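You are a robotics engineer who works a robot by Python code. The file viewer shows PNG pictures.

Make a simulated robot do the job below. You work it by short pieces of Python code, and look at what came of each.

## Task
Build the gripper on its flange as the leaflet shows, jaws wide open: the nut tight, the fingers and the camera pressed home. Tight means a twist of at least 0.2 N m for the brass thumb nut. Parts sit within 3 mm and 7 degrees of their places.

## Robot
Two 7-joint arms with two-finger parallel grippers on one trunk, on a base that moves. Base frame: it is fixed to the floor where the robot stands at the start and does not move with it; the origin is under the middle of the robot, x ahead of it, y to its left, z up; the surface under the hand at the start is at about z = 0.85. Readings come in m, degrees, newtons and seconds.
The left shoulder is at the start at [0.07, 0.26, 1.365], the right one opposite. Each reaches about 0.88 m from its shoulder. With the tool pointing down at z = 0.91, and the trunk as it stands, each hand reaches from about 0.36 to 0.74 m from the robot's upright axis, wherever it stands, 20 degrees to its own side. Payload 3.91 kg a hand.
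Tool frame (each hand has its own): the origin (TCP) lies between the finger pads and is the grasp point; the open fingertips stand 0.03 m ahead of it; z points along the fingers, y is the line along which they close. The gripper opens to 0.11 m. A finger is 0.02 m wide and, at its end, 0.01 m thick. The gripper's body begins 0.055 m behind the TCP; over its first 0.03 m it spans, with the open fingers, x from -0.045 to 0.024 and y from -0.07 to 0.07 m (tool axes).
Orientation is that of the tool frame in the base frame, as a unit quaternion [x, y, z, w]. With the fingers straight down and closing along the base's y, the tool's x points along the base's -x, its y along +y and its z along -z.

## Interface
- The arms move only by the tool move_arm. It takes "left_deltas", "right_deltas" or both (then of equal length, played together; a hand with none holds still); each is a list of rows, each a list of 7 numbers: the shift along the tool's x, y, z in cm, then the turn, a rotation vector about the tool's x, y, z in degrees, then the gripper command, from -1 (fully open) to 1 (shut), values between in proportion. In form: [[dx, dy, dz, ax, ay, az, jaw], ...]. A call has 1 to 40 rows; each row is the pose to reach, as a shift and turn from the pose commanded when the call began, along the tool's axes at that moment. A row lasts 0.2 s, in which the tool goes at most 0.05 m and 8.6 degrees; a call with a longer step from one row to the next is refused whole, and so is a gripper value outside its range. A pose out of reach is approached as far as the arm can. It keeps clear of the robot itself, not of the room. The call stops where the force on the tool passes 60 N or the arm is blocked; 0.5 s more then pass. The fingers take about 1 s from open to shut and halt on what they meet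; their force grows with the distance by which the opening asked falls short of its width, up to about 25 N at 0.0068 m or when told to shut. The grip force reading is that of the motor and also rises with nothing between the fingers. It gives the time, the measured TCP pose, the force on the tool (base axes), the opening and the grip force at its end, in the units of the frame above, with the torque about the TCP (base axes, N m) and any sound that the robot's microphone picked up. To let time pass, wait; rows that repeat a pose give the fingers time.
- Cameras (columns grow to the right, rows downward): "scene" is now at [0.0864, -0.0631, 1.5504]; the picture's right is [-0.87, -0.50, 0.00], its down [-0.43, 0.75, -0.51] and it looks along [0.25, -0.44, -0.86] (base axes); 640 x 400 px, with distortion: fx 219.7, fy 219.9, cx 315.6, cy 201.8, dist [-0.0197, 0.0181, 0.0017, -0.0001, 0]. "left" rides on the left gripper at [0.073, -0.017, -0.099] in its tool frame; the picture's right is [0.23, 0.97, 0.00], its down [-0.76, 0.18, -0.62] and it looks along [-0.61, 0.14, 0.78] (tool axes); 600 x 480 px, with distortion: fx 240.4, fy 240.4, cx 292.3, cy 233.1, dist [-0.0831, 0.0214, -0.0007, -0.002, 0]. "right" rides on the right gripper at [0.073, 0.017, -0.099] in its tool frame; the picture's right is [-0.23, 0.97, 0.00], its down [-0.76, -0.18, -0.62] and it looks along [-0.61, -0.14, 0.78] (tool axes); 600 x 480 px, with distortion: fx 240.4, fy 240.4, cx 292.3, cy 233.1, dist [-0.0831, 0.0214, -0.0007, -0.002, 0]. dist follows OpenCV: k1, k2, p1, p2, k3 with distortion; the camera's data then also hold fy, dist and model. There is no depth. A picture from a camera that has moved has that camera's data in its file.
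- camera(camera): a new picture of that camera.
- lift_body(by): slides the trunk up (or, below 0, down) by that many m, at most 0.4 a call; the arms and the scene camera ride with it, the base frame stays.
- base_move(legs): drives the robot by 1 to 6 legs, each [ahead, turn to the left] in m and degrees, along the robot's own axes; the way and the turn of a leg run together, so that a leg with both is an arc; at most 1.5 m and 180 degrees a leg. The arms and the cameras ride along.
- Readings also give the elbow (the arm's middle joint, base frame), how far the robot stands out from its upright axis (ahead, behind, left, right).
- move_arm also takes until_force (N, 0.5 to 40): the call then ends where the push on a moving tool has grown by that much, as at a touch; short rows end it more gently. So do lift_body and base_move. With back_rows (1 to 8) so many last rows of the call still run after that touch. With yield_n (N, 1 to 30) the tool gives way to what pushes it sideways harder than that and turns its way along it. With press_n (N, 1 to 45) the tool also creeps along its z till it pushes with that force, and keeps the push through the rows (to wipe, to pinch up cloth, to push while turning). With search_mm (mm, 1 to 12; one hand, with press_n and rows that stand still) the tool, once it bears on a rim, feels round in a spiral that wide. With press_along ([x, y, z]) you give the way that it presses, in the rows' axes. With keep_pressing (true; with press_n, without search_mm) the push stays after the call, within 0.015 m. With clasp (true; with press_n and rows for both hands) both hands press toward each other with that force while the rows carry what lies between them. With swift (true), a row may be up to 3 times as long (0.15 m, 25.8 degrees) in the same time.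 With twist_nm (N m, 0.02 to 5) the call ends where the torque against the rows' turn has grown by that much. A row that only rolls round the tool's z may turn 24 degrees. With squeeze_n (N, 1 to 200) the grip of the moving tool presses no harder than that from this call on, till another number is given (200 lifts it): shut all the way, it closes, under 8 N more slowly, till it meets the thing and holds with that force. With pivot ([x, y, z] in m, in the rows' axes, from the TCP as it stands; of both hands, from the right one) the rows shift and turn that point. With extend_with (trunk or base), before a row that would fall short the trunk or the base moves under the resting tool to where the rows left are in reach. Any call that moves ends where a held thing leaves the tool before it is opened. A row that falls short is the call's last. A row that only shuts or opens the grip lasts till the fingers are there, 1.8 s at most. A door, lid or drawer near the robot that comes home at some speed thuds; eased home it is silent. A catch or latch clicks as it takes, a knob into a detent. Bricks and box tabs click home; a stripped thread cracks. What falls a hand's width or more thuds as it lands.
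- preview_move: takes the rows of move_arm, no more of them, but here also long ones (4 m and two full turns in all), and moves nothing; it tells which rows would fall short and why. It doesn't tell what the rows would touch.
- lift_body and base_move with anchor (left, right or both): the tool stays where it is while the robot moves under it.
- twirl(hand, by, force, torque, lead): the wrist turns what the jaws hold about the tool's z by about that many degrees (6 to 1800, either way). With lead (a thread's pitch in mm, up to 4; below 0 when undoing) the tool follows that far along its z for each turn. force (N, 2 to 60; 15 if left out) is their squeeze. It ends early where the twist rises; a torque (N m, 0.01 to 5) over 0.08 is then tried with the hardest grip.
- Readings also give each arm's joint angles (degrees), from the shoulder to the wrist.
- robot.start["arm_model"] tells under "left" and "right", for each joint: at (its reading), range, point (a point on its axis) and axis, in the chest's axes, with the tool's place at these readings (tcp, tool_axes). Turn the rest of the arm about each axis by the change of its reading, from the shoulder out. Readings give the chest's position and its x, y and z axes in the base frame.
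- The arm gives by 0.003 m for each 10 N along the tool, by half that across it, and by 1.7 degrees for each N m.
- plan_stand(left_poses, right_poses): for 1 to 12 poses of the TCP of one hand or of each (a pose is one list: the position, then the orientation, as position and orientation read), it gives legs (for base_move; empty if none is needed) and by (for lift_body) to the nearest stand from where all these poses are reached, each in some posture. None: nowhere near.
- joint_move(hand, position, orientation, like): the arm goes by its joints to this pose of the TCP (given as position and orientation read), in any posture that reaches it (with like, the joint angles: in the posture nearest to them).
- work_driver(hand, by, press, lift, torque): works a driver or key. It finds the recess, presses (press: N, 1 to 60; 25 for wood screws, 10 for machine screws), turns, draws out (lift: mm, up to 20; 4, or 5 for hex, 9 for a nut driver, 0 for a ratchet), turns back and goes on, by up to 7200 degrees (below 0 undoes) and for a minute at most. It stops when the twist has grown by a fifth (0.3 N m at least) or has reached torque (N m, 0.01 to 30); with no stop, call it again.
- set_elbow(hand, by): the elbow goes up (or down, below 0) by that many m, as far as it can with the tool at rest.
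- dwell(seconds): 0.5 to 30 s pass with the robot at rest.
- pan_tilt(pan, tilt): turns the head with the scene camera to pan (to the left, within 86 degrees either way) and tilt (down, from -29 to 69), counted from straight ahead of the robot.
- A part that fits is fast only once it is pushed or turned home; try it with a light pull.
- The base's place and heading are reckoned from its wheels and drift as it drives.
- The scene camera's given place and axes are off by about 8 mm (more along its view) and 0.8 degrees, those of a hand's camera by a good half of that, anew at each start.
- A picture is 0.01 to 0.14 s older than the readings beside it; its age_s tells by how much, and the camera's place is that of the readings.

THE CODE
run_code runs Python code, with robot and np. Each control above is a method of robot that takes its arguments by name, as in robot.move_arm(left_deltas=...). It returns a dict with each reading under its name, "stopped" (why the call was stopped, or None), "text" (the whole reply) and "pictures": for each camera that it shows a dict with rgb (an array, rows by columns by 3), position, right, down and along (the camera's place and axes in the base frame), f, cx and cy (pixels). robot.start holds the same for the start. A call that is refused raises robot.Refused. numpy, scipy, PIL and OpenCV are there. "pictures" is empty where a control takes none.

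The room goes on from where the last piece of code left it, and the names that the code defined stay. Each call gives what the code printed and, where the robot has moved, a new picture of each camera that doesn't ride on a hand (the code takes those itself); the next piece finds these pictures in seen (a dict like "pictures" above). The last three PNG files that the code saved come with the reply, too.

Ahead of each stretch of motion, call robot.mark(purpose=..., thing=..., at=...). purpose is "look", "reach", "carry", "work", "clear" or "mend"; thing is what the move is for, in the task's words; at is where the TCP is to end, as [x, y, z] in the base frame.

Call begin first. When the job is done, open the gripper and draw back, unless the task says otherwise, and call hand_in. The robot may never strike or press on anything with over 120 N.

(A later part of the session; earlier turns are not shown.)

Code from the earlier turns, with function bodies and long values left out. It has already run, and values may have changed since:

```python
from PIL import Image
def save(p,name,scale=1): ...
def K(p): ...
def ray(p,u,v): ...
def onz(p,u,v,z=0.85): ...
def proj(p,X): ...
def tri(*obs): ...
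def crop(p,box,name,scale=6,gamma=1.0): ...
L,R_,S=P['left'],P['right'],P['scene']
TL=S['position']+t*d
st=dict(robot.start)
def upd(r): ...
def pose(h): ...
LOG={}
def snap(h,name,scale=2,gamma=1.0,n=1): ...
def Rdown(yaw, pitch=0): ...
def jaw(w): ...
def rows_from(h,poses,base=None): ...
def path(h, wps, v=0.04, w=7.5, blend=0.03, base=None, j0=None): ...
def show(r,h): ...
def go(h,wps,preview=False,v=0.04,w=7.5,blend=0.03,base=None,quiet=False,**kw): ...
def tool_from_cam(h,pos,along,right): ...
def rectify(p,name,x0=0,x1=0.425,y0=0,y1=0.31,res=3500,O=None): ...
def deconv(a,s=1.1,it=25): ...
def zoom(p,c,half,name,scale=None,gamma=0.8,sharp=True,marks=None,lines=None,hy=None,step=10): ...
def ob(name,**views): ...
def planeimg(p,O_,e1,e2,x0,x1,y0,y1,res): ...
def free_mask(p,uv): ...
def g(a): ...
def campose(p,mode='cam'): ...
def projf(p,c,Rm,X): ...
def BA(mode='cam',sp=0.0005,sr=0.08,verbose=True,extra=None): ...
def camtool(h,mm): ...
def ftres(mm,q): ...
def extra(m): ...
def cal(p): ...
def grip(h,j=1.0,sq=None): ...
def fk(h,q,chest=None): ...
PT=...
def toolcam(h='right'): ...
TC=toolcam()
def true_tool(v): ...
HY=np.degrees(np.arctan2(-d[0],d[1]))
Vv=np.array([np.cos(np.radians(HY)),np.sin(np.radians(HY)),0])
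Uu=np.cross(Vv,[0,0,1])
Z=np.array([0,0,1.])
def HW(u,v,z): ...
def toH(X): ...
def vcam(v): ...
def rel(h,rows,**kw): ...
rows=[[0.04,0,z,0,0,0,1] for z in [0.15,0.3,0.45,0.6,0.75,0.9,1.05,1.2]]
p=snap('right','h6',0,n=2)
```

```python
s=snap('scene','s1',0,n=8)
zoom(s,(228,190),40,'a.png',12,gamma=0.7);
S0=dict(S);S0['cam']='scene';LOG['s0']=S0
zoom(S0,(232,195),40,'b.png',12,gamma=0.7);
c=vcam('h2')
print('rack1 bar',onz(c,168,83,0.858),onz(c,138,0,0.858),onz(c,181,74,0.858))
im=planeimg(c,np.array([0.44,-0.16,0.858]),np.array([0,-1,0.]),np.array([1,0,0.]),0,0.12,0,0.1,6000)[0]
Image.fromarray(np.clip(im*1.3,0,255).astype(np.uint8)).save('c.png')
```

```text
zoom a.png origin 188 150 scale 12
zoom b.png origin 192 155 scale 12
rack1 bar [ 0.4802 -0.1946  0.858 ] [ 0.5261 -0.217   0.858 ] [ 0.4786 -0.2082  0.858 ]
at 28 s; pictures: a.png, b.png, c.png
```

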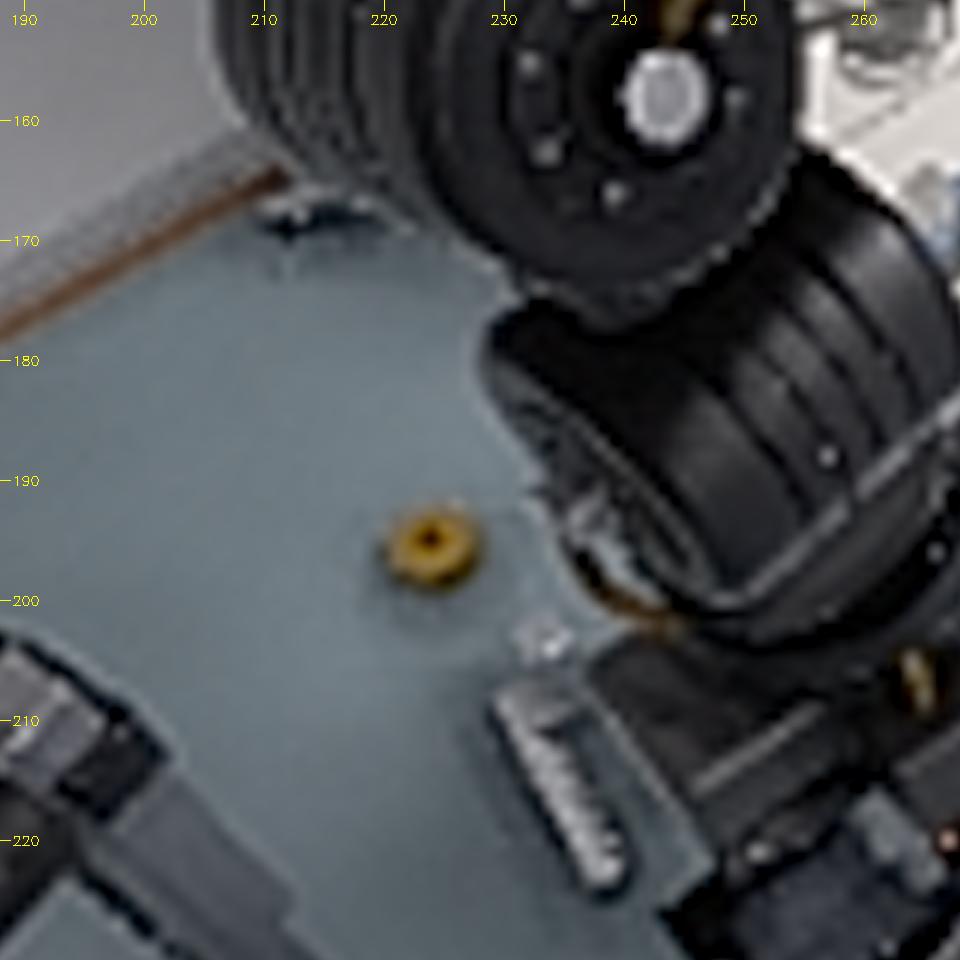

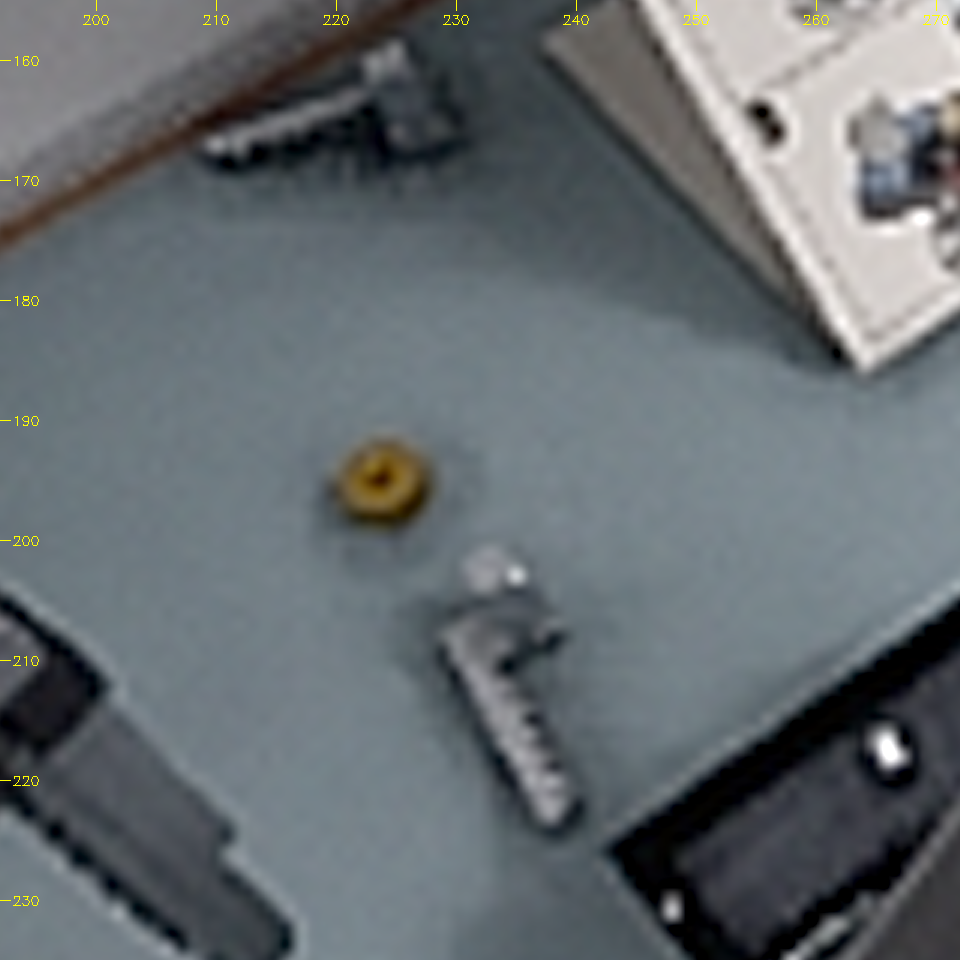

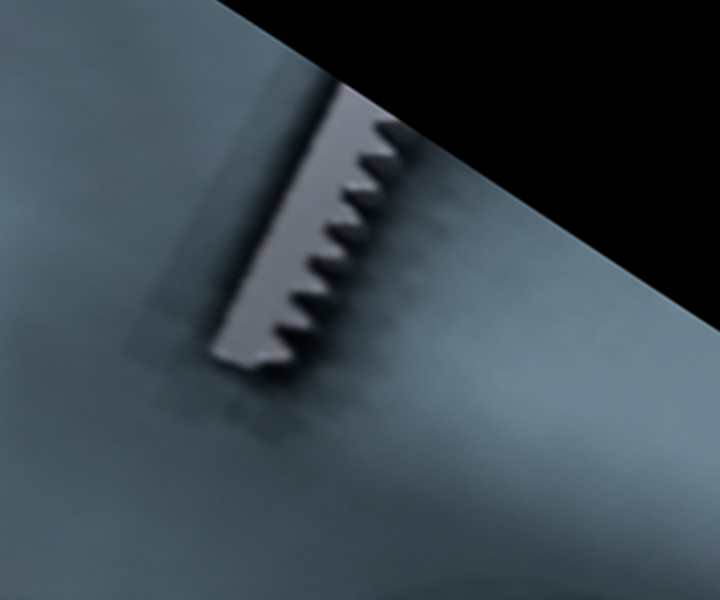

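```python
robot.mark(purpose='clear',thing='bush',at=[0.378,-0.247,0.98])
grip('right',jaw(0.022))
robot.mark(purpose='reach',thing='first rack',at=[0.526,-0.2415,0.90])
p0,R0=pose('right')
go('right',[(p0+[0,0,0.05],R0,jaw(0.024)),((0.50,-0.235,0.99),Rdown(155),jaw(0.04)),((0.526,-0.2415,0.955),Rdown(154),jaw(0.04))],blend=0.02)
p=snap('right','r1a',2,0.7,n=4)
zoom(p,(280,190),80,'a.png',7,gamma=0.7);
```

```text
stopped: None | t 28.7
  position [0.3771, -0.2463, 0.9408];  orientation [0.985, -0.17, 0.002, 0.0];  contact_force [0.0, -0.3, 0.5];  ft_torque [-0.05, 0.01, 0.01];  gripper_width 0.0214;  finger_force 0.0;  joint angles [81.4, 35.7, -117.8, 121.6, -64.6, -22.9, 12.1];
  > right joints allow a turn about the tool's z of: [160.0, -180.0]
stopped: None | t 31.0
  position [0.5249, -0.2405, 0.9546];  orientation [0.975, -0.223, -0.002, 0.0];  contact_force [0.2, -0.4, 0.5];  ft_torque [0.03, 0.0, -0.01];  gripper_width 0.0396;  finger_force 0.0;  joint angles [85.4, 28.6, -114.0, 90.9, -64.0, -4.2, -2.1];
  > right joints allow a turn about the tool's z of: [180.0, -180.0]
zoom a.png origin 200 110 scale 7
at 31 s; pictures: scene, r1a.png, a.png
```

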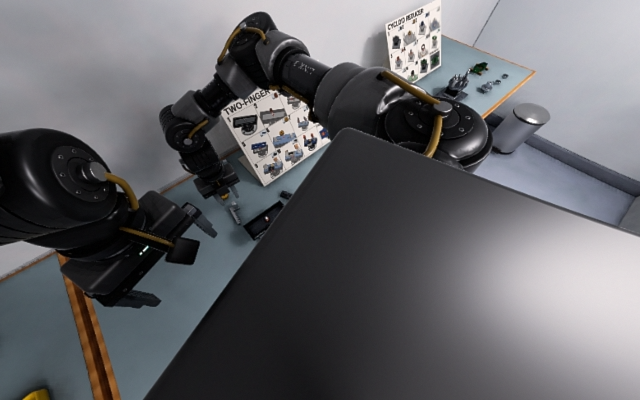

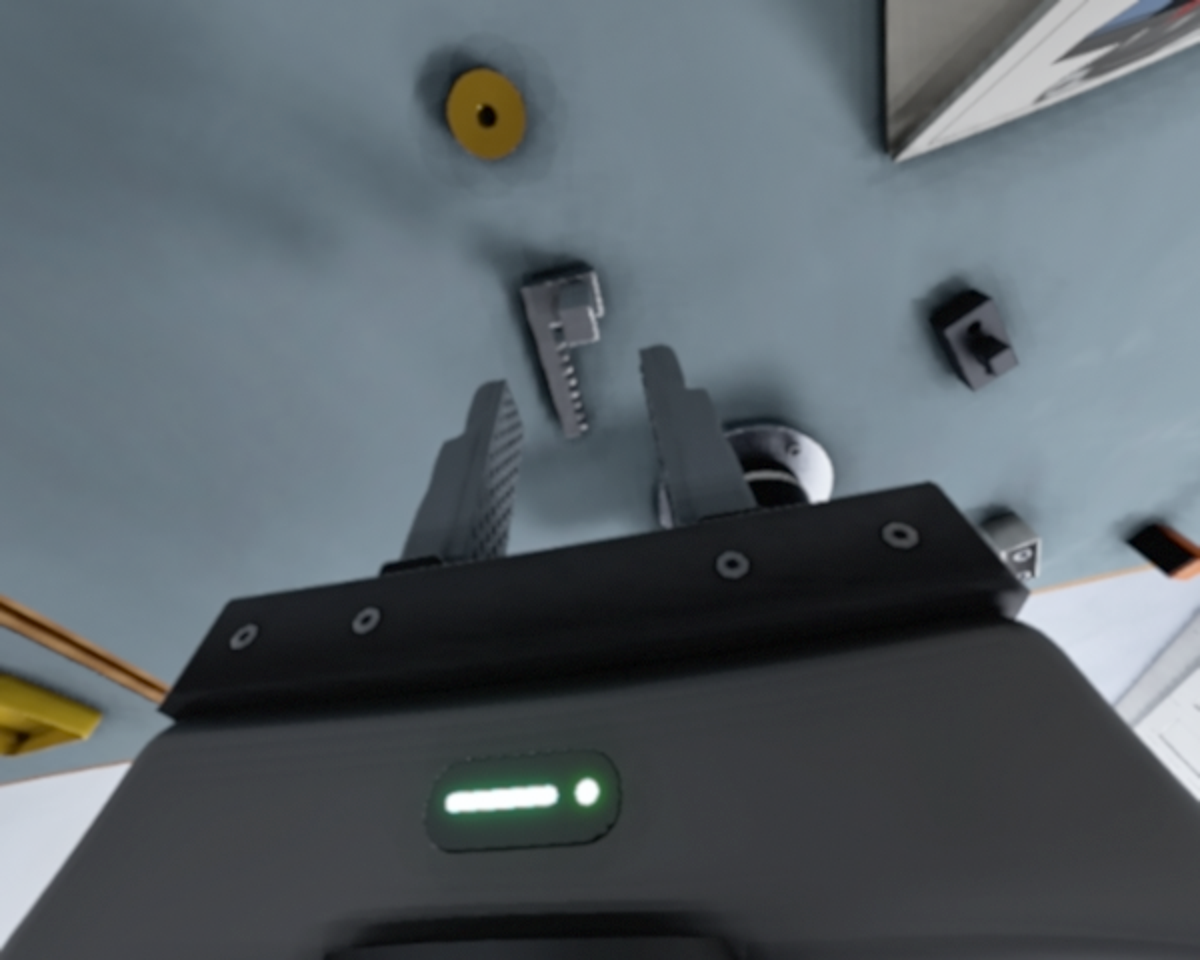

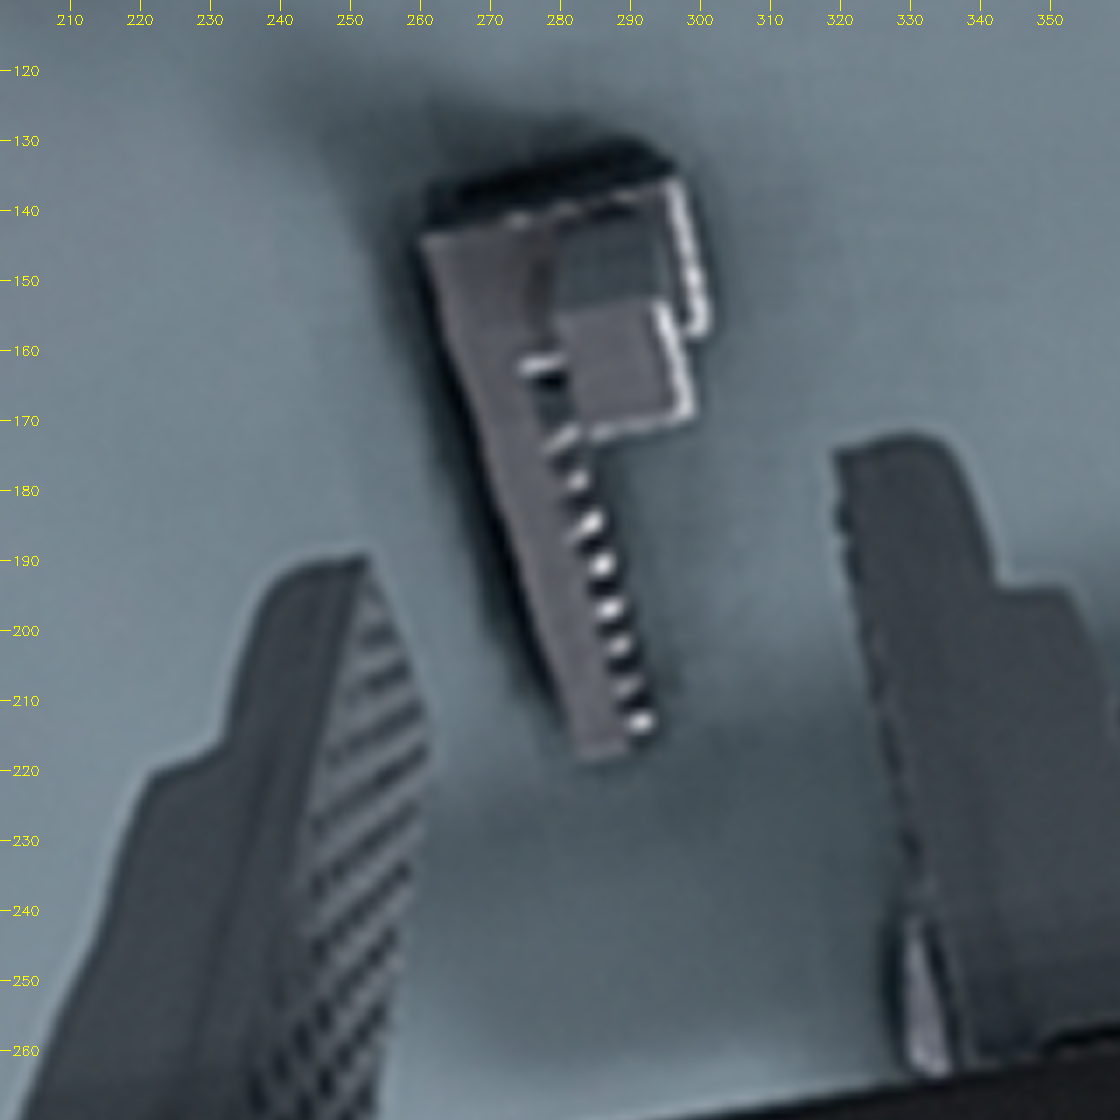

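```python
c=cal('r1a')
print('bar end',tri((c,282.5,218.7),(vcam('h2'),168,82.5)))
zt=0.860
A,B_,C_,D_=[onz(c,*uv,zt) for uv in [(260,143.8),(282.5,218.7),(297.2,135),(301.5,157.5)]]
d1=(B_-A)/np.linalg.norm(B_-A);t1=np.cross(Z,d1)
print(A,B_,np.degrees(np.arctan2(d1[1],d1[0])))
f=lambda X:np.round([(X-A)@d1*1e3,(X-A)@t1*1e3,(X[2]-0.85)*1e3],1)
print(f(B_),f(C_),f(D_),'tooth tips',f(onz(c,293.5,212.5,zt)),f(onz(c,286,184.3,zt)),'base',f(onz(c,279.5,143.7,zt)),f(onz(c,293.5,140.6,zt)))
for z in [0.878,0.882,0.886,0.89]:
    print(z,[f(onz(c,*uv,z)) for uv in [(278.8,155.5),(295.3,152.6),(299,169.3),(282.8,173)]])
print('nut',onz(c,243.4,58,0.860),onz(c,223.5,56,0.86),onz(c,263,57,0.86))
print('nut tri',tri((c,243.4,58),(cal('leaf1'),554.2,78.2)))
print('leaf corners',onz(c,447,80,0.85),onz(c,442,0,0.85))
ds=proj(S0,[PT['post'],PT['dowL'],onz(c,243.4,58,0.860)])-np.array([[265.8,216.8],[248,230.7],[223.7,194.7]]);print(ds)
o=ds.mean(0)
print('rack2 post',onz(S0,*(np.array([224,160])+o),0.884),'end',onz(S0,*(np.array([209.5,167.5])+o),0.86),'rack1 post',onz(S0,*(np.array([233.3,202.3])+o),0.884))
```

```text
bar end (array([ 0.48  , -0.1958,  0.8605]), [array([ 0.1, -0.1]), array([-0.1,  0.1])])
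[ 0.5482 -0.2297  0.86  ] [ 0.4798 -0.1954  0.86  ] 153.37798034511843
[76.5  0.  10. ] [-0.3 30.9 10. ] [18.8 30.7 10. ] tooth tips [71.7 12.3 10. ] [40.3 12.2 10. ] base [ 3.4 15.5 10. ] [ 3.5 27.1 10. ]
0.878 [array([ 6.5, 14.7, 28. ]), array([ 7. , 27.4, 28. ]), array([20.8, 27.4, 28. ]), array([21.1, 14.2, 28. ])]
0.882 [array([ 5. , 15.2, 32. ]), array([ 5.6, 27.6, 32. ]), array([19.1, 27.6, 32. ]), array([19.3, 14.7, 32. ])]
0.886 [array([ 3.6, 15.7, 36. ]), array([ 4.1, 27.8, 36. ]), array([17.3, 27.9, 36. ]), array([17.5, 15.2, 36. ])]
0.89 [array([ 2.2, 16.2, 40. ]), array([ 2.7, 28. , 40. ]), array([15.5, 28.1, 40. ]), array([15.8, 15.8, 40. ])]
nut [ 0.5983 -0.2616  0.86  ] [ 0.6077 -0.2521  0.86  ] [ 0.5903 -0.2722  0.86  ]
nut tri (array([ 0.5984, -0.2629,  0.8644]), [array([ 0.2, -1.4]), array([ 1. , -0.4])])
leaf corners [ 0.4937 -0.3723  0.85  ] [ 0.5416 -0.3846  0.85  ]
[[-1.6241  1.262 ]
 [-1.5929  0.8933]
 [-0.851   1.8744]]
rack2 post [ 0.6941 -0.3786  0.884 ] end [ 0.7398 -0.3312  0.86  ] rack1 post [ 0.5327 -0.2486  0.884 ]
at 31 s; pictures: none, as the robot has not moved
```

```python
pp=A+0.010*d1+0.0218*t1;pp[2]=0
go('right',[(pp+[0,0,0.925],Rdown(153.4),jaw(0.03)),(pp+[0,0,0.898],Rdown(153.4),jaw(0.026))],v=0.025,blend=0.01)
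p=snap('right','r1b',0,n=2)
grip('right',1,22)
p=snap('right','r1c',0,n=4)
a=zoom(LOG['r1b'],(285,215),55,None,7,gamma=0.6,hy=65);b=zoom(p,(285,215),55,None,7,gamma=0.6,hy=65);Image.fromarray(np.hstack([a,b])).save('a.png')
```

```text
stopped: None | t 32.6
  position [0.5285, -0.2446, 0.8981];  orientation [0.973, -0.232, -0.001, 0.002];  contact_force [0.2, -0.4, 0.6];  ft_torque [0.04, 0.02, -0.02];  gripper_width 0.0261;  finger_force 0.1;  joint angles [79.8, 26.2, -116.8, 82.8, -58.1, -5.3, -5.9];
  > right joints allow a turn about the tool's z of: [190.0, -180.0]
stopped: None | t 33.7
  position [0.5286, -0.2446, 0.8979];  orientation [0.973, -0.232, 0.0, 0.001];  contact_force [1.1, -0.8, -0.1];  ft_torque [0.01, 0.03, 0.01];  gripper_width 0.0118;  finger_force 21.3;  joint angles [79.7, 26.3, -116.7, 82.8, -58.0, -5.4, -6.1];
  > right joints allow a turn about the tool's z of: [190.0, -180.0]
zoom None origin 230 150 scale 7
zoom None origin 230 150 scale 7
at 34 s; pictures: scene, a.png
```

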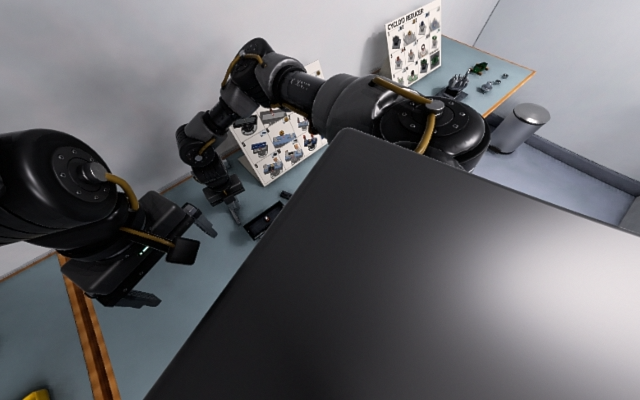

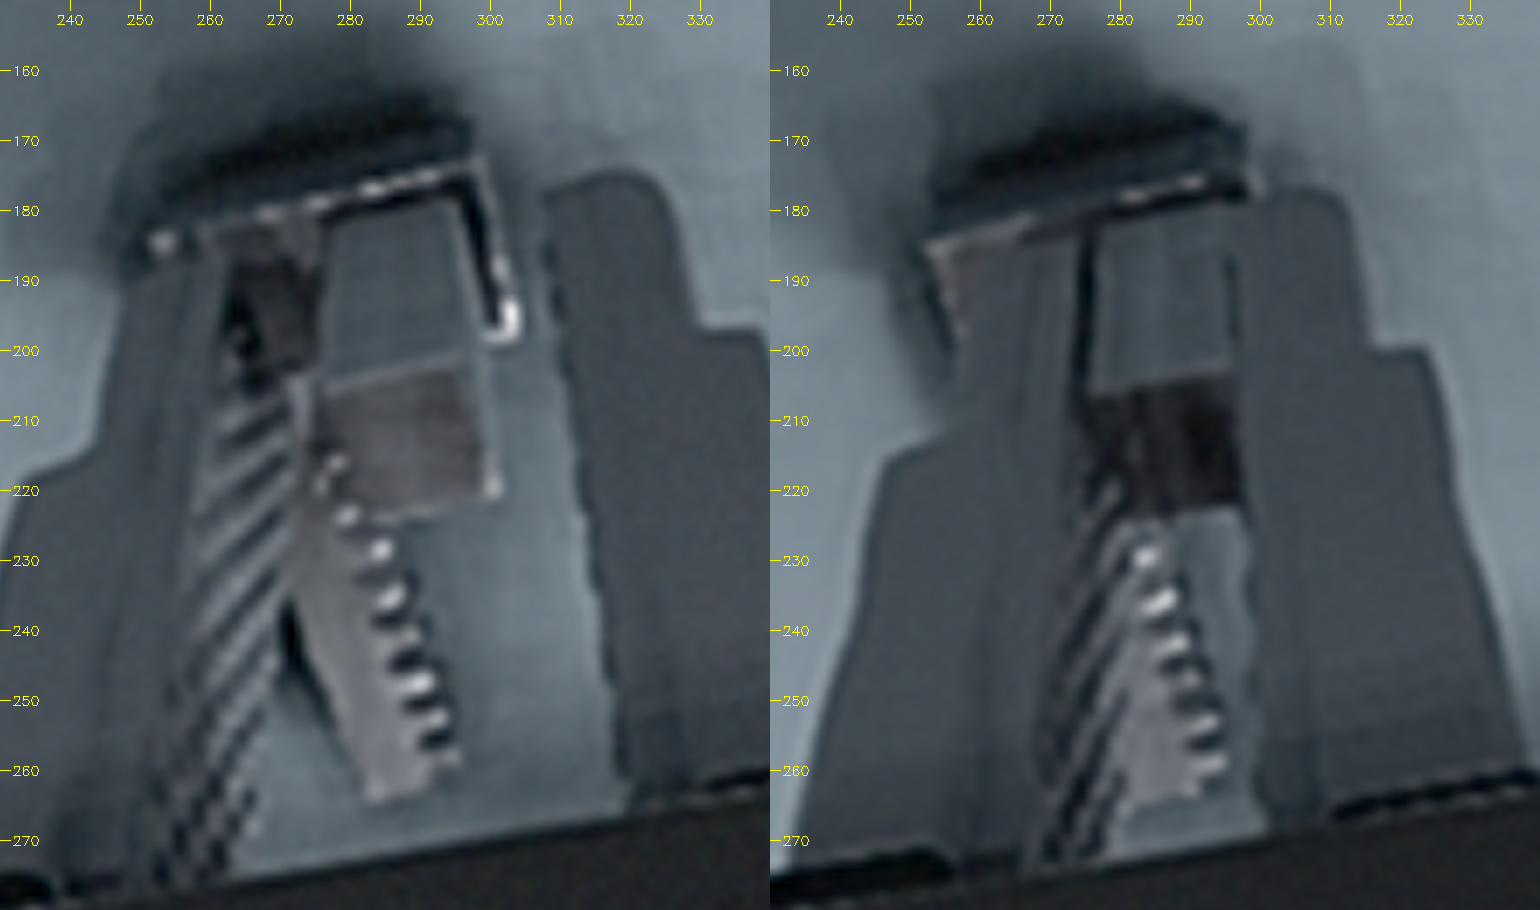

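```python
rk=np.array([onz(TC,*uv,0.038) for uv in [(251.8,184.7),(299.7,173.3),(282,264.8),(295,258.6)]]);print(rk*1e3)
print(np.array([onz(TC,*uv,0.012) for uv in [(275,206.6),(297,201.7),(301.3,220),(279.3,224.3)]])*1e3)
Rp=Rdown(HY+270)
tp=HW(-0.0525+0.002,0.0015,0.975)
robot.mark(purpose='carry',thing='first rack',at=[float(x) for x in HW(-0.0525,0,0.9555)])
p0,R0=pose('right')
wps=[(p0+[0,0,0.05],R0,1),(HW(-0.045,0.09,1.0),Rdown(195),1),(HW(-0.05,0.003,1.0),Rdown(HY+268),1),(tp,Rp,1)]
r=go('right',wps,preview=True)
if 'every row' in r['text']:
    go('right',wps,blend=0.02)
    p=snap('right','r1d',2,0.7,n=4)
    zoom(p,(290,215),80,'a.png',7,gamma=0.5,marks=proj(cal(p),[PT[k] for k in('post','dowR','dowL','spL','spR','cNL','cFL','cFR','cNR')]));
```

```text
[[  8.9762 -22.2297  38.    ]
 [  9.4134   9.3802  38.    ]
 [-66.7572 -22.1145  38.    ]
 [-62.3111  -9.9967  38.    ]]
[[ 4.9525 -6.6528 12.    ]
 [ 5.1531  5.9615 12.    ]
 [-7.4875  5.7075 12.    ]
 [-7.4539 -7.5309 12.    ]]
17 every row is in reach
stopped: None | t 37.7
  position [0.3996, -0.2003, 0.9754];  orientation [0.816, 0.578, 0.0, 0.0];  contact_force [-0.1, 1.1, -1.3];  ft_torque [0.01, -0.04, 0.03];  gripper_width 0.0118;  finger_force 20.5;  joint angles [91.2, 25.8, -123.1, 121.1, -60.9, -15.2, -69.7];
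  > right joints allow a turn about the tool's z of: [240.0, -100.0]
zoom a.png origin 210 135 scale 7
at 38 s; pictures: scene, r1d.png, a.png
```

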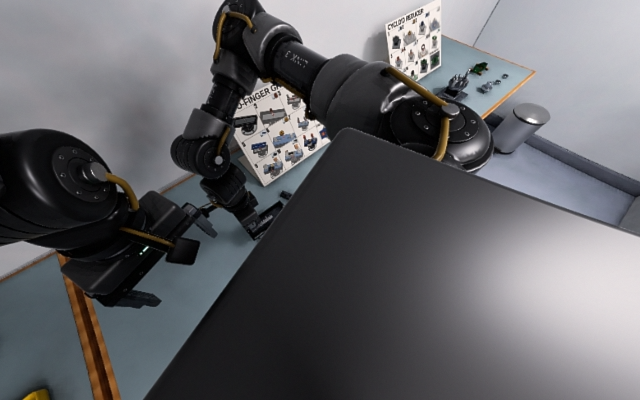

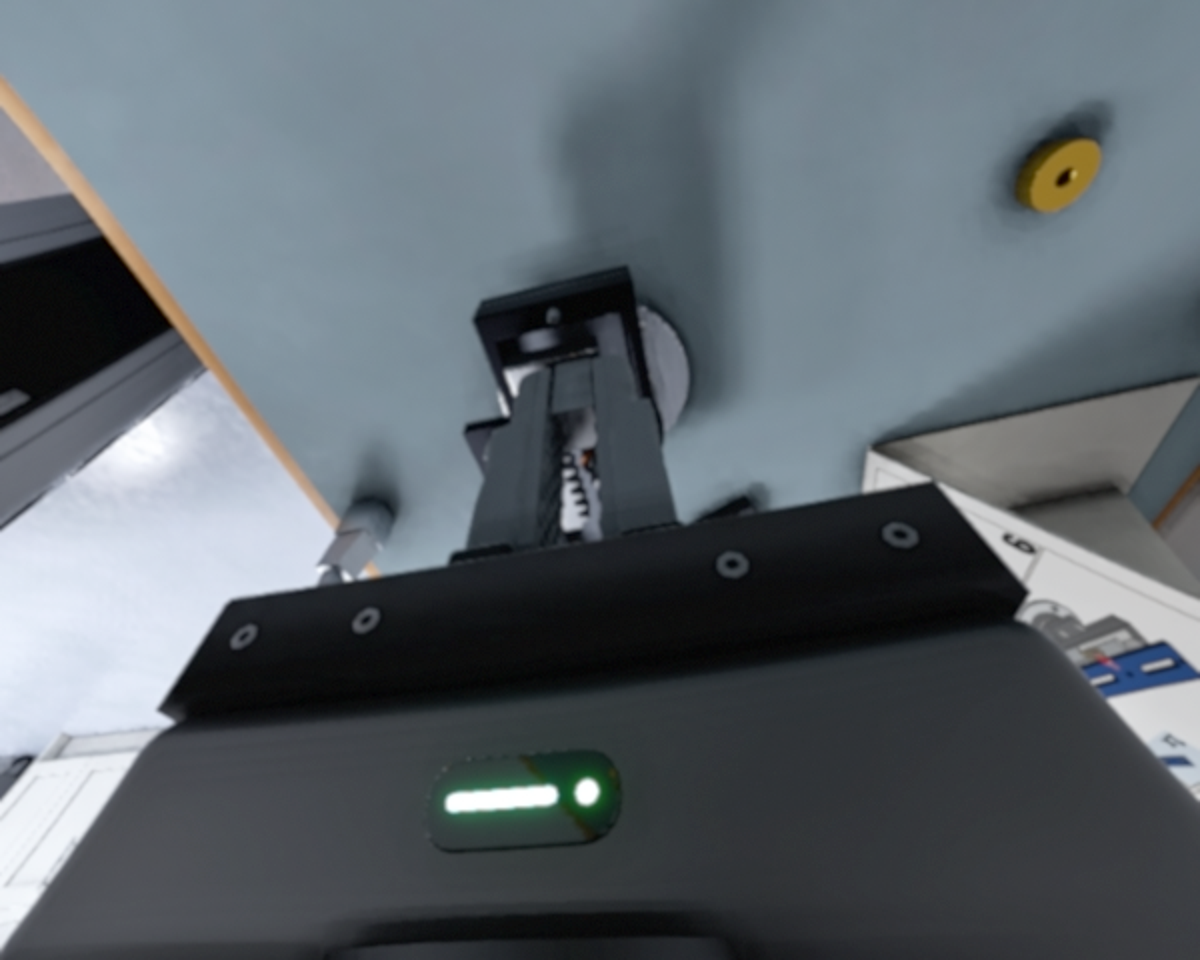

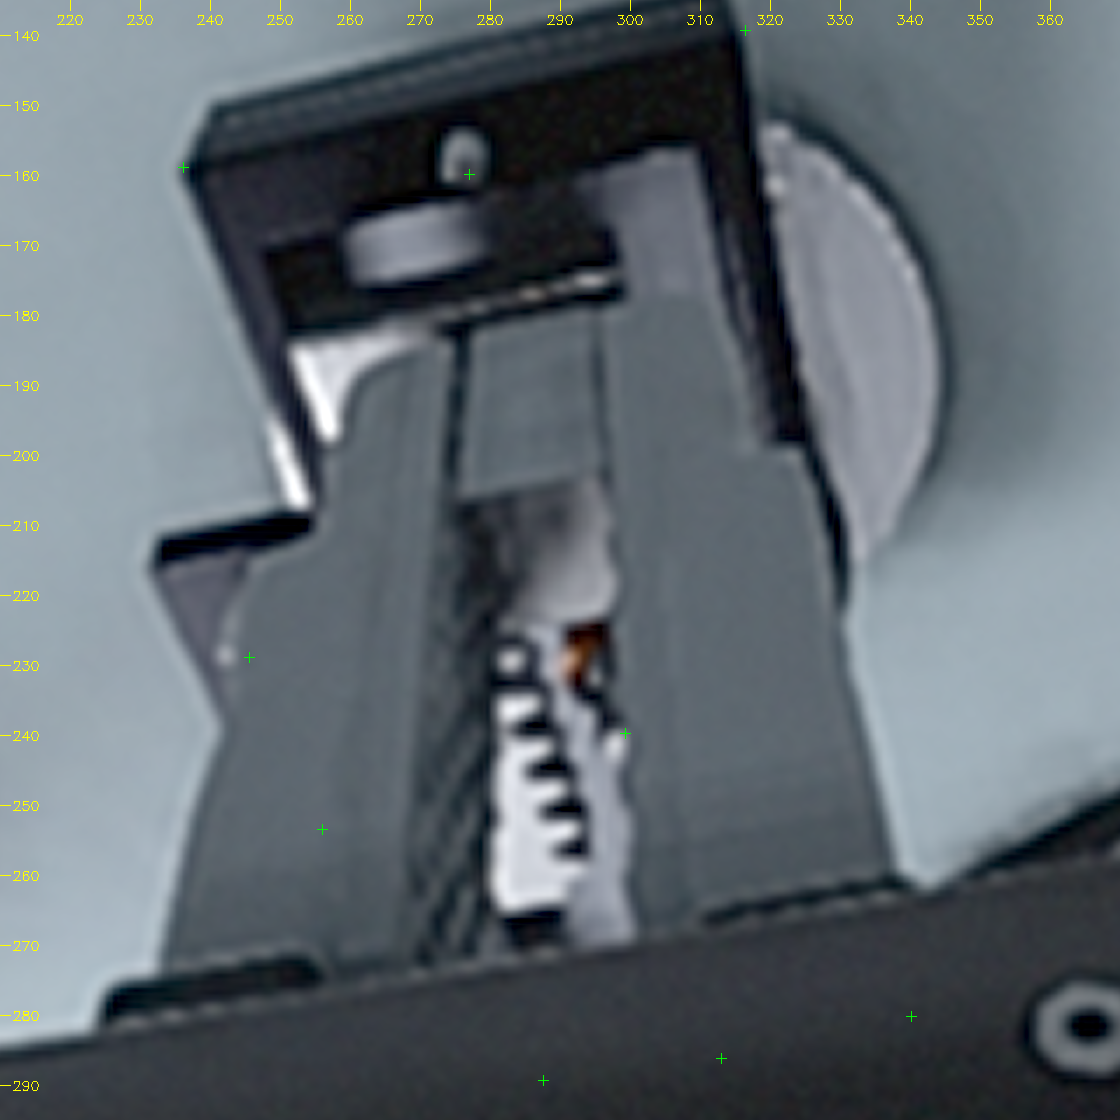

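```python
rows=[[0,0,z,0,0,0,1] for z in [0.4,0.8,1.2,1.55,1.8,2.0,2.2,2.4]]
rel('right',rows,until_force=3)
print(toH(st['right_position']))
p=snap('right','r1e',0,n=4)
zoom(p,(290,215),80,'a.png',7,gamma=0.5,marks=proj(cal(p),[PT[k] for k in('post','dowR','dowL','spL','spR','cNL','cFL','cFR','cNR')]));
```

```text
stopped: stopped in row 4 (right hand): the force on the tool changed by as much as was asked; the commanded pose now lies on the row's line, as far along as the tool got | t 39.0
  position [0.4017, -0.2007, 0.9661];  orientation [0.816, 0.578, 0.0, 0.0];  contact_force [1.3, 1.1, -1.5];  ft_torque [0.03, -0.02, 0.0];  gripper_width 0.0118;  finger_force 20.5;  joint angles [90.0, 25.8, -123.2, 119.9, -60.5, -16.0, -70.6];
  > right joints allow a turn about the tool's z of: [240.0, -100.0]
  > stopped in row 4 (right hand): the force on the tool changed by as much as was asked; the commanded pose now lies on the row's line, as far along as the tool got
[-0.0505  0.0059  0.9661]
zoom a.png origin 210 135 scale 7
at 39 s; pictures: scene, a.png
```

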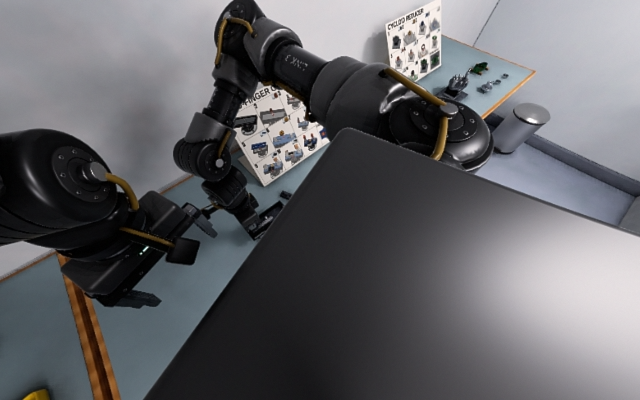

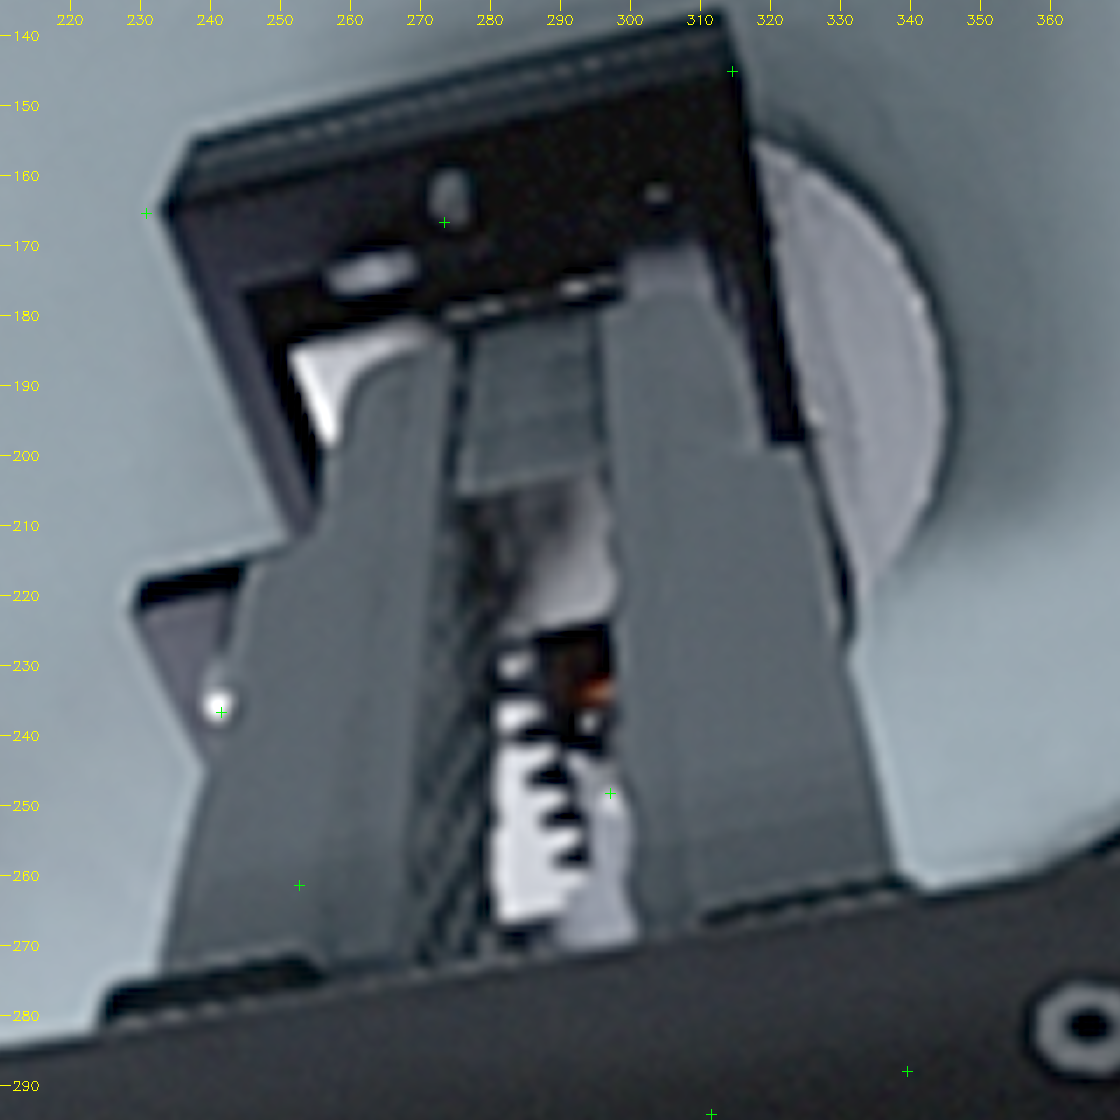

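```python
rows=[[0,-0.15,-0.08,0,0,0,1],[0,-0.34,-0.08,0,0,0,1],[0,-0.36,0.0,0,0,0,1]]+[[0,-0.36,z,0,0,0,1] for z in [0.2,0.45,0.7,0.9,1.1,1.3,1.5]]
rel('right',rows,until_force=3)
print(toH(st['right_position']))
p=snap('right','r1f',0,n=4)
zoom(p,(290,215),80,'a.png',7,gamma=0.5,marks=proj(cal(p),[PT[k] for k in('post','dowR','dowL','spL','spR','cNL','cFL','cFR','cNR')]));
```

```text
stopped: stopped in row 10 (right hand): the force on the tool changed by as much as was asked; the commanded pose now lies on the row's line, as far along as the tool got | t 41.5
  position [0.3966, -0.1985, 0.9552];  orientation [0.816, 0.578, 0.0, 0.0];  contact_force [-0.3, 0.4, -1.7];  ft_torque [0.0, 0.03, 0.0];  gripper_width 0.0118;  finger_force 20.3;  joint angles [88.4, 25.4, -123.4, 119.3, -60.1, -17.2, -70.9];
  > right joints allow a turn about the tool's z of: [240.0, -100.0]
  > stopped in row 10 (right hand): the force on the tool changed by as much as was asked; the commanded pose now lies on the row's line, as far along as the tool got
[-0.0509  0.0004  0.9552]
zoom a.png origin 210 135 scale 7
at 41 s; pictures: scene, a.png
```

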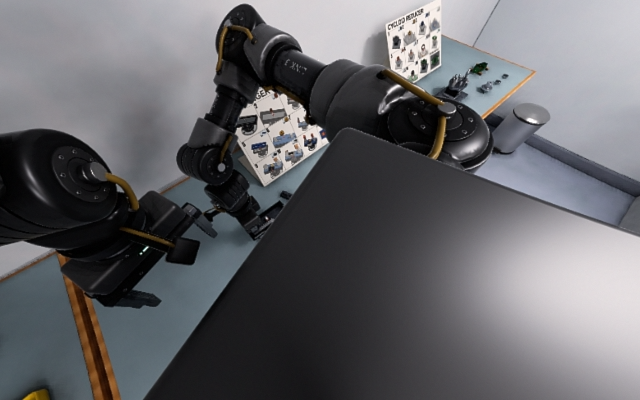

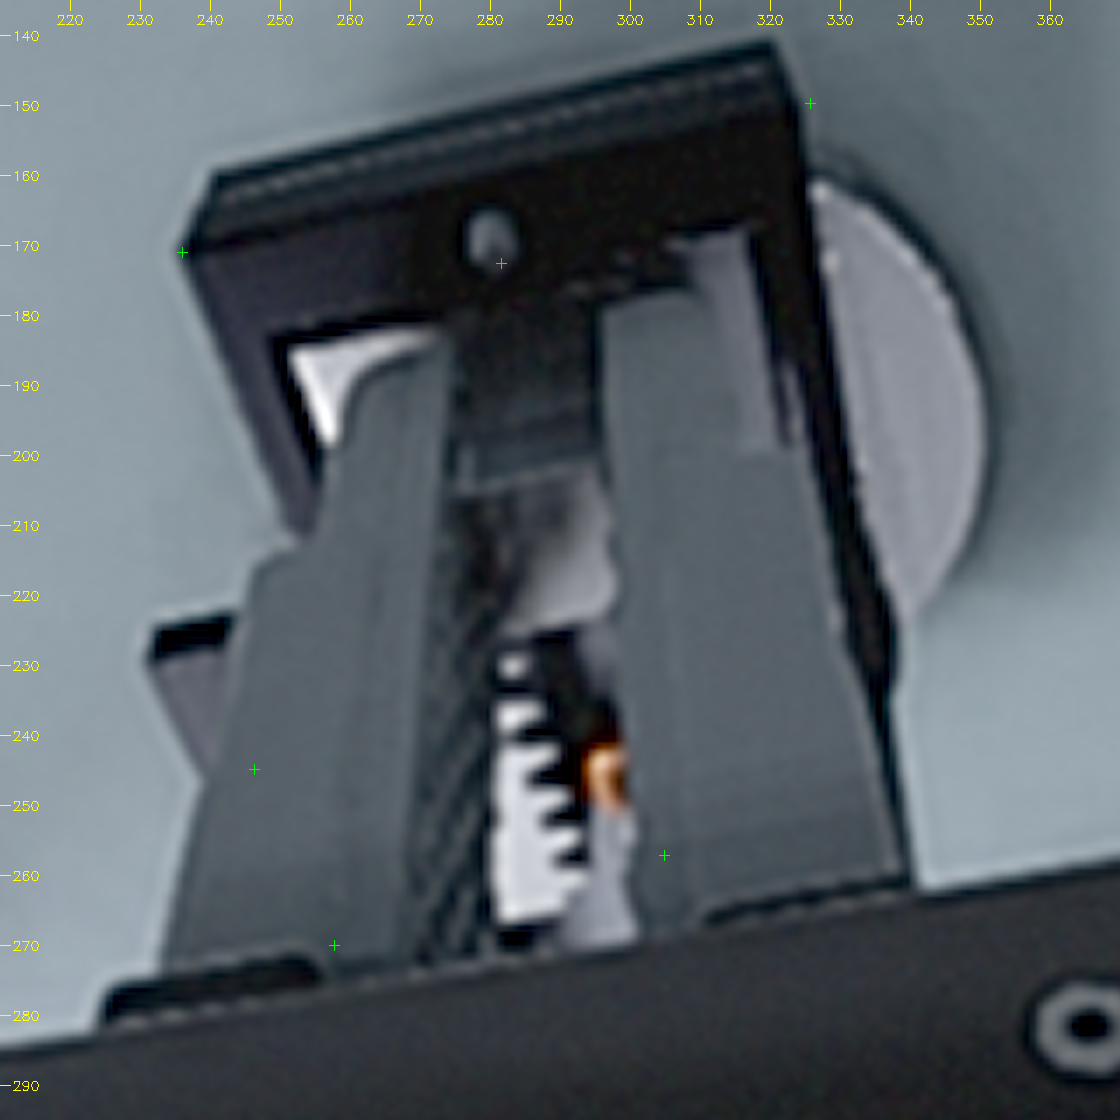

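```python
robot.mark(purpose='work',thing='first rack',at=[float(x) for x in HW(-0.053,0,0.9555)])
rows=[[0.08,-0.06,-0.02,0,0,0,1],[0.16,-0.12,-0.02,0,0,0,1],[0.22,-0.16,-0.02,0,0,0,1],[0.26,-0.18,-0.02,0,0,0,1],[0.26,-0.18,-0.02,0,0,0,1],[0.26,-0.18,-0.02,0,0,0,1]]
rel('right',rows,until_force=5)
def fH(h='right'): 
    f=np.array(st[h+'_contact_force']);return np.array([f@Uu,f@Vv,f[2]])
print(toH(st['right_position']),fH())
p=snap('right','r1g',0,n=4)
zoom(p,(280,190),50,'a.png',10,gamma=0.5,marks=proj(cal(p),[PT[k] for k in('post','dowR','dowL','spL','spR','cNL','cFL','cFR','cNR')]));
```

```text
stopped: None | t 42.8
  position [0.3963, -0.1956, 0.9562];  orientation [0.816, 0.578, -0.001, 0.002];  contact_force [-0.8, -1.8, -1.9];  ft_torque [-0.05, 0.01, -0.02];  gripper_width 0.0118;  finger_force 21.2;  joint angles [88.4, 24.8, -123.3, 119.2, -60.4, -17.2, -70.4];
  > right joints allow a turn about the tool's z of: [240.0, -100.0]
[-0.0535 -0.0009  0.9562] [ 1.9632 -0.1603 -1.9   ]
zoom a.png origin 230 140 scale 10
at 43 s; pictures: scene, a.png
```

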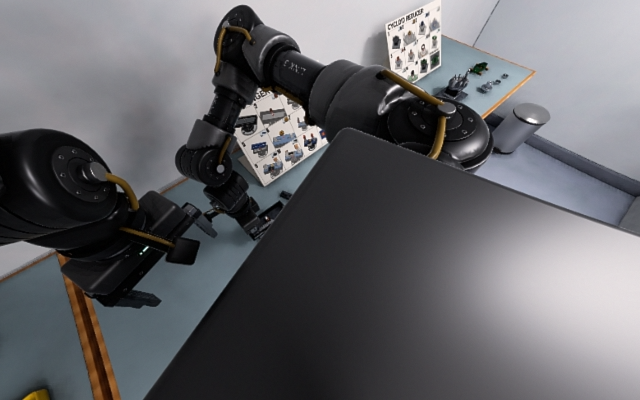

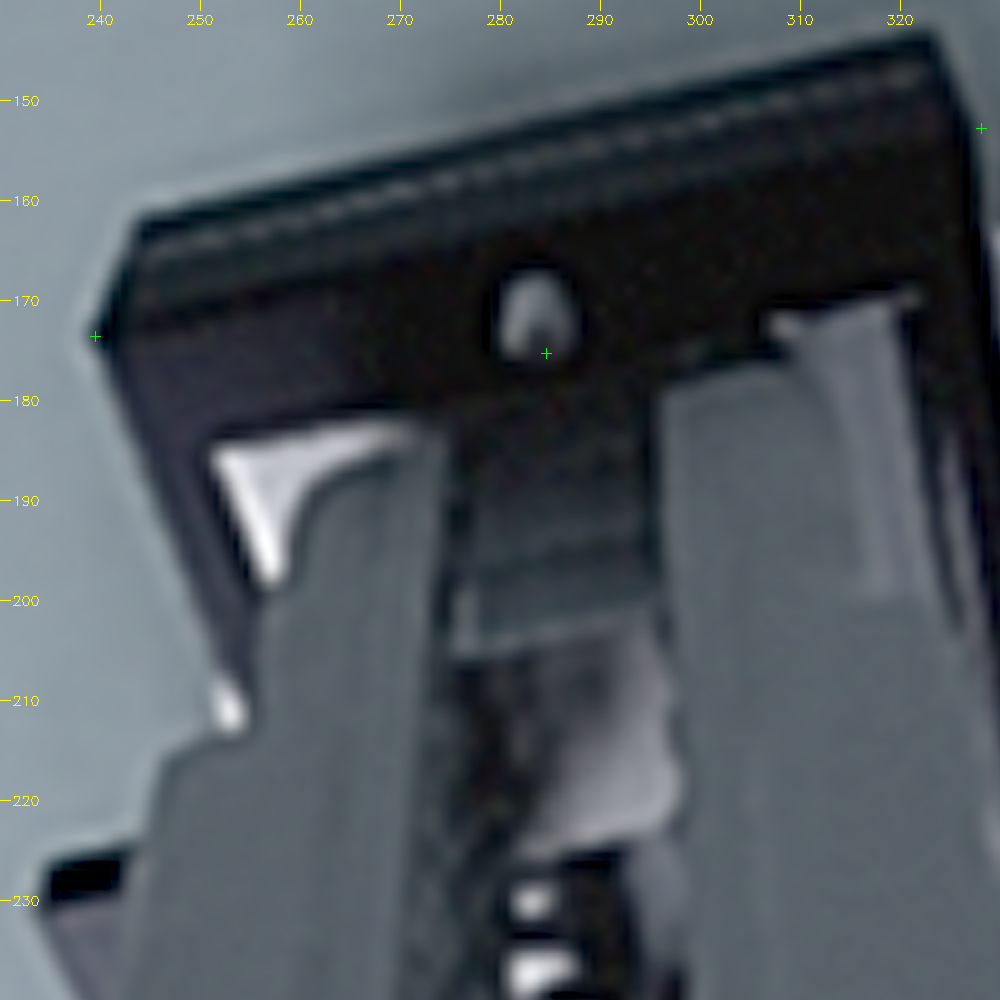

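```python
print(toH([onz(cal('r1g'),238.5,173.5,0.919),onz(cal('r1g'),251,185.3,0.9175),onz(cal('r1g'),252.3,211,0.919)]))
nT=np.array([0.947,-0.322,0]);tT=np.array([0.322,0.947,0])
for uv in [(190,177),(210,165),(225,156.5),(170,188),(60,250)]:
    X=onz(S0,*(np.array(uv)+o),0.85);print('back edge',X,X@nT)
c=cal('leaf1')
for uv in [(500,147.5),(590,151),(50,139.5)]:
    X=onz(c,*uv,0.85);print('back edge r',X,X@nT)
c=cal('r1d')
for uv in [(437,222),(599,187),(564,247),(579,262)]:
    X=onz(c,*uv,0.85);print('leaf foot',X,X@nT,X@tT)
print('TL',TL,TL@nT,TL@tT)
crop(LOG['s0'],(0,60,330,300),'a.png',4,0.8)
pp2=np.array([0.694,-0.379,0])
print(pp2@nT,pp2@tT)
for lean in [0,-15]:
    R2=Rdown(239.5,lean);tip=pp2+[0,0,0.868];t2=tip-R2.apply([0,0,0.03])
    print(lean,R2.apply([0,0,1]),t2)
    print(robot.plan_stand(right_poses=[[*map(float,t2),*map(float,R2.as_quat())]])['text'])
    R2=Rdown(239.5,-lean);t2=tip-R2.apply([0,0,0.03])
    print(-lean,R2.apply([0,0,1]),t2)
    print(robot.plan_stand(right_poses=[[*map(float,t2),*map(float,R2.as_quat())]])['text'])
```

```text
[[-0.0721 -0.0282  0.919 ]
 [-0.0618 -0.0238  0.9175]
 [-0.0437 -0.029   0.919 ]]
back edge [ 0.7823 -0.261   0.85  ] 0.824903415296473
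back edge [ 0.7569 -0.3458  0.85  ] 0.8280977114550492
back edge [ 0.7347 -0.4113  0.85  ] 0.8281959510405452
back edge [ 0.8098 -0.1849  0.85  ] 0.8263850558065512
back edge [0.9216 0.1575 0.85  ] 0.8220367861771085
back edge r [ 0.8055 -0.2278  0.85  ] 0.8361245079611226
back edge r [ 0.8791 -0.0211  0.85  ] 0.8393363918641688
back edge r [ 0.4998 -1.0874  0.85  ] 0.8234758282656216
leaf foot [ 0.5019 -0.3731  0.85  ] 0.595426663829739 -0.19174798076435692
leaf foot [ 0.6795 -0.4288  0.85  ] 0.7815499065757056 -0.18731580682609886
leaf foot [ 0.6545 -0.5239  0.85  ] 0.7885058394403609 -0.28533915793379605
leaf foot [ 0.6787 -0.5764  0.85  ] 0.8283585473576398 -0.32729963955363284
TL [ 0.6202 -0.4156  1.1296] 0.7211743422468688 -0.1938623062552162
0.779256 -0.13544499999999998
0 [ 0.  0. -1.] [ 0.694 -0.379  0.898]
legs: [[0.0, -26.6], [0.1677, 0.0], [0.0, 26.6]]
by: 0.0
0 [ 0.  0. -1.] [ 0.694 -0.379  0.898]
legs: [[0.0, -26.6], [0.1677, 0.0], [0.0, 26.6]]
by: 0.0
-15 [ 0.1314  0.223  -0.9659] [ 0.6901 -0.3857  0.897 ]
legs: [[0.0, -26.6], [0.1677, 0.0], [0.0, 26.6]]
by: 0.0
15 [-0.1314 -0.223  -0.9659] [ 0.6979 -0.3723  0.897 ]
legs: [[0.15, 0.0]]
by: -0.1
at 43 s; pictures: scene, a.png
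```

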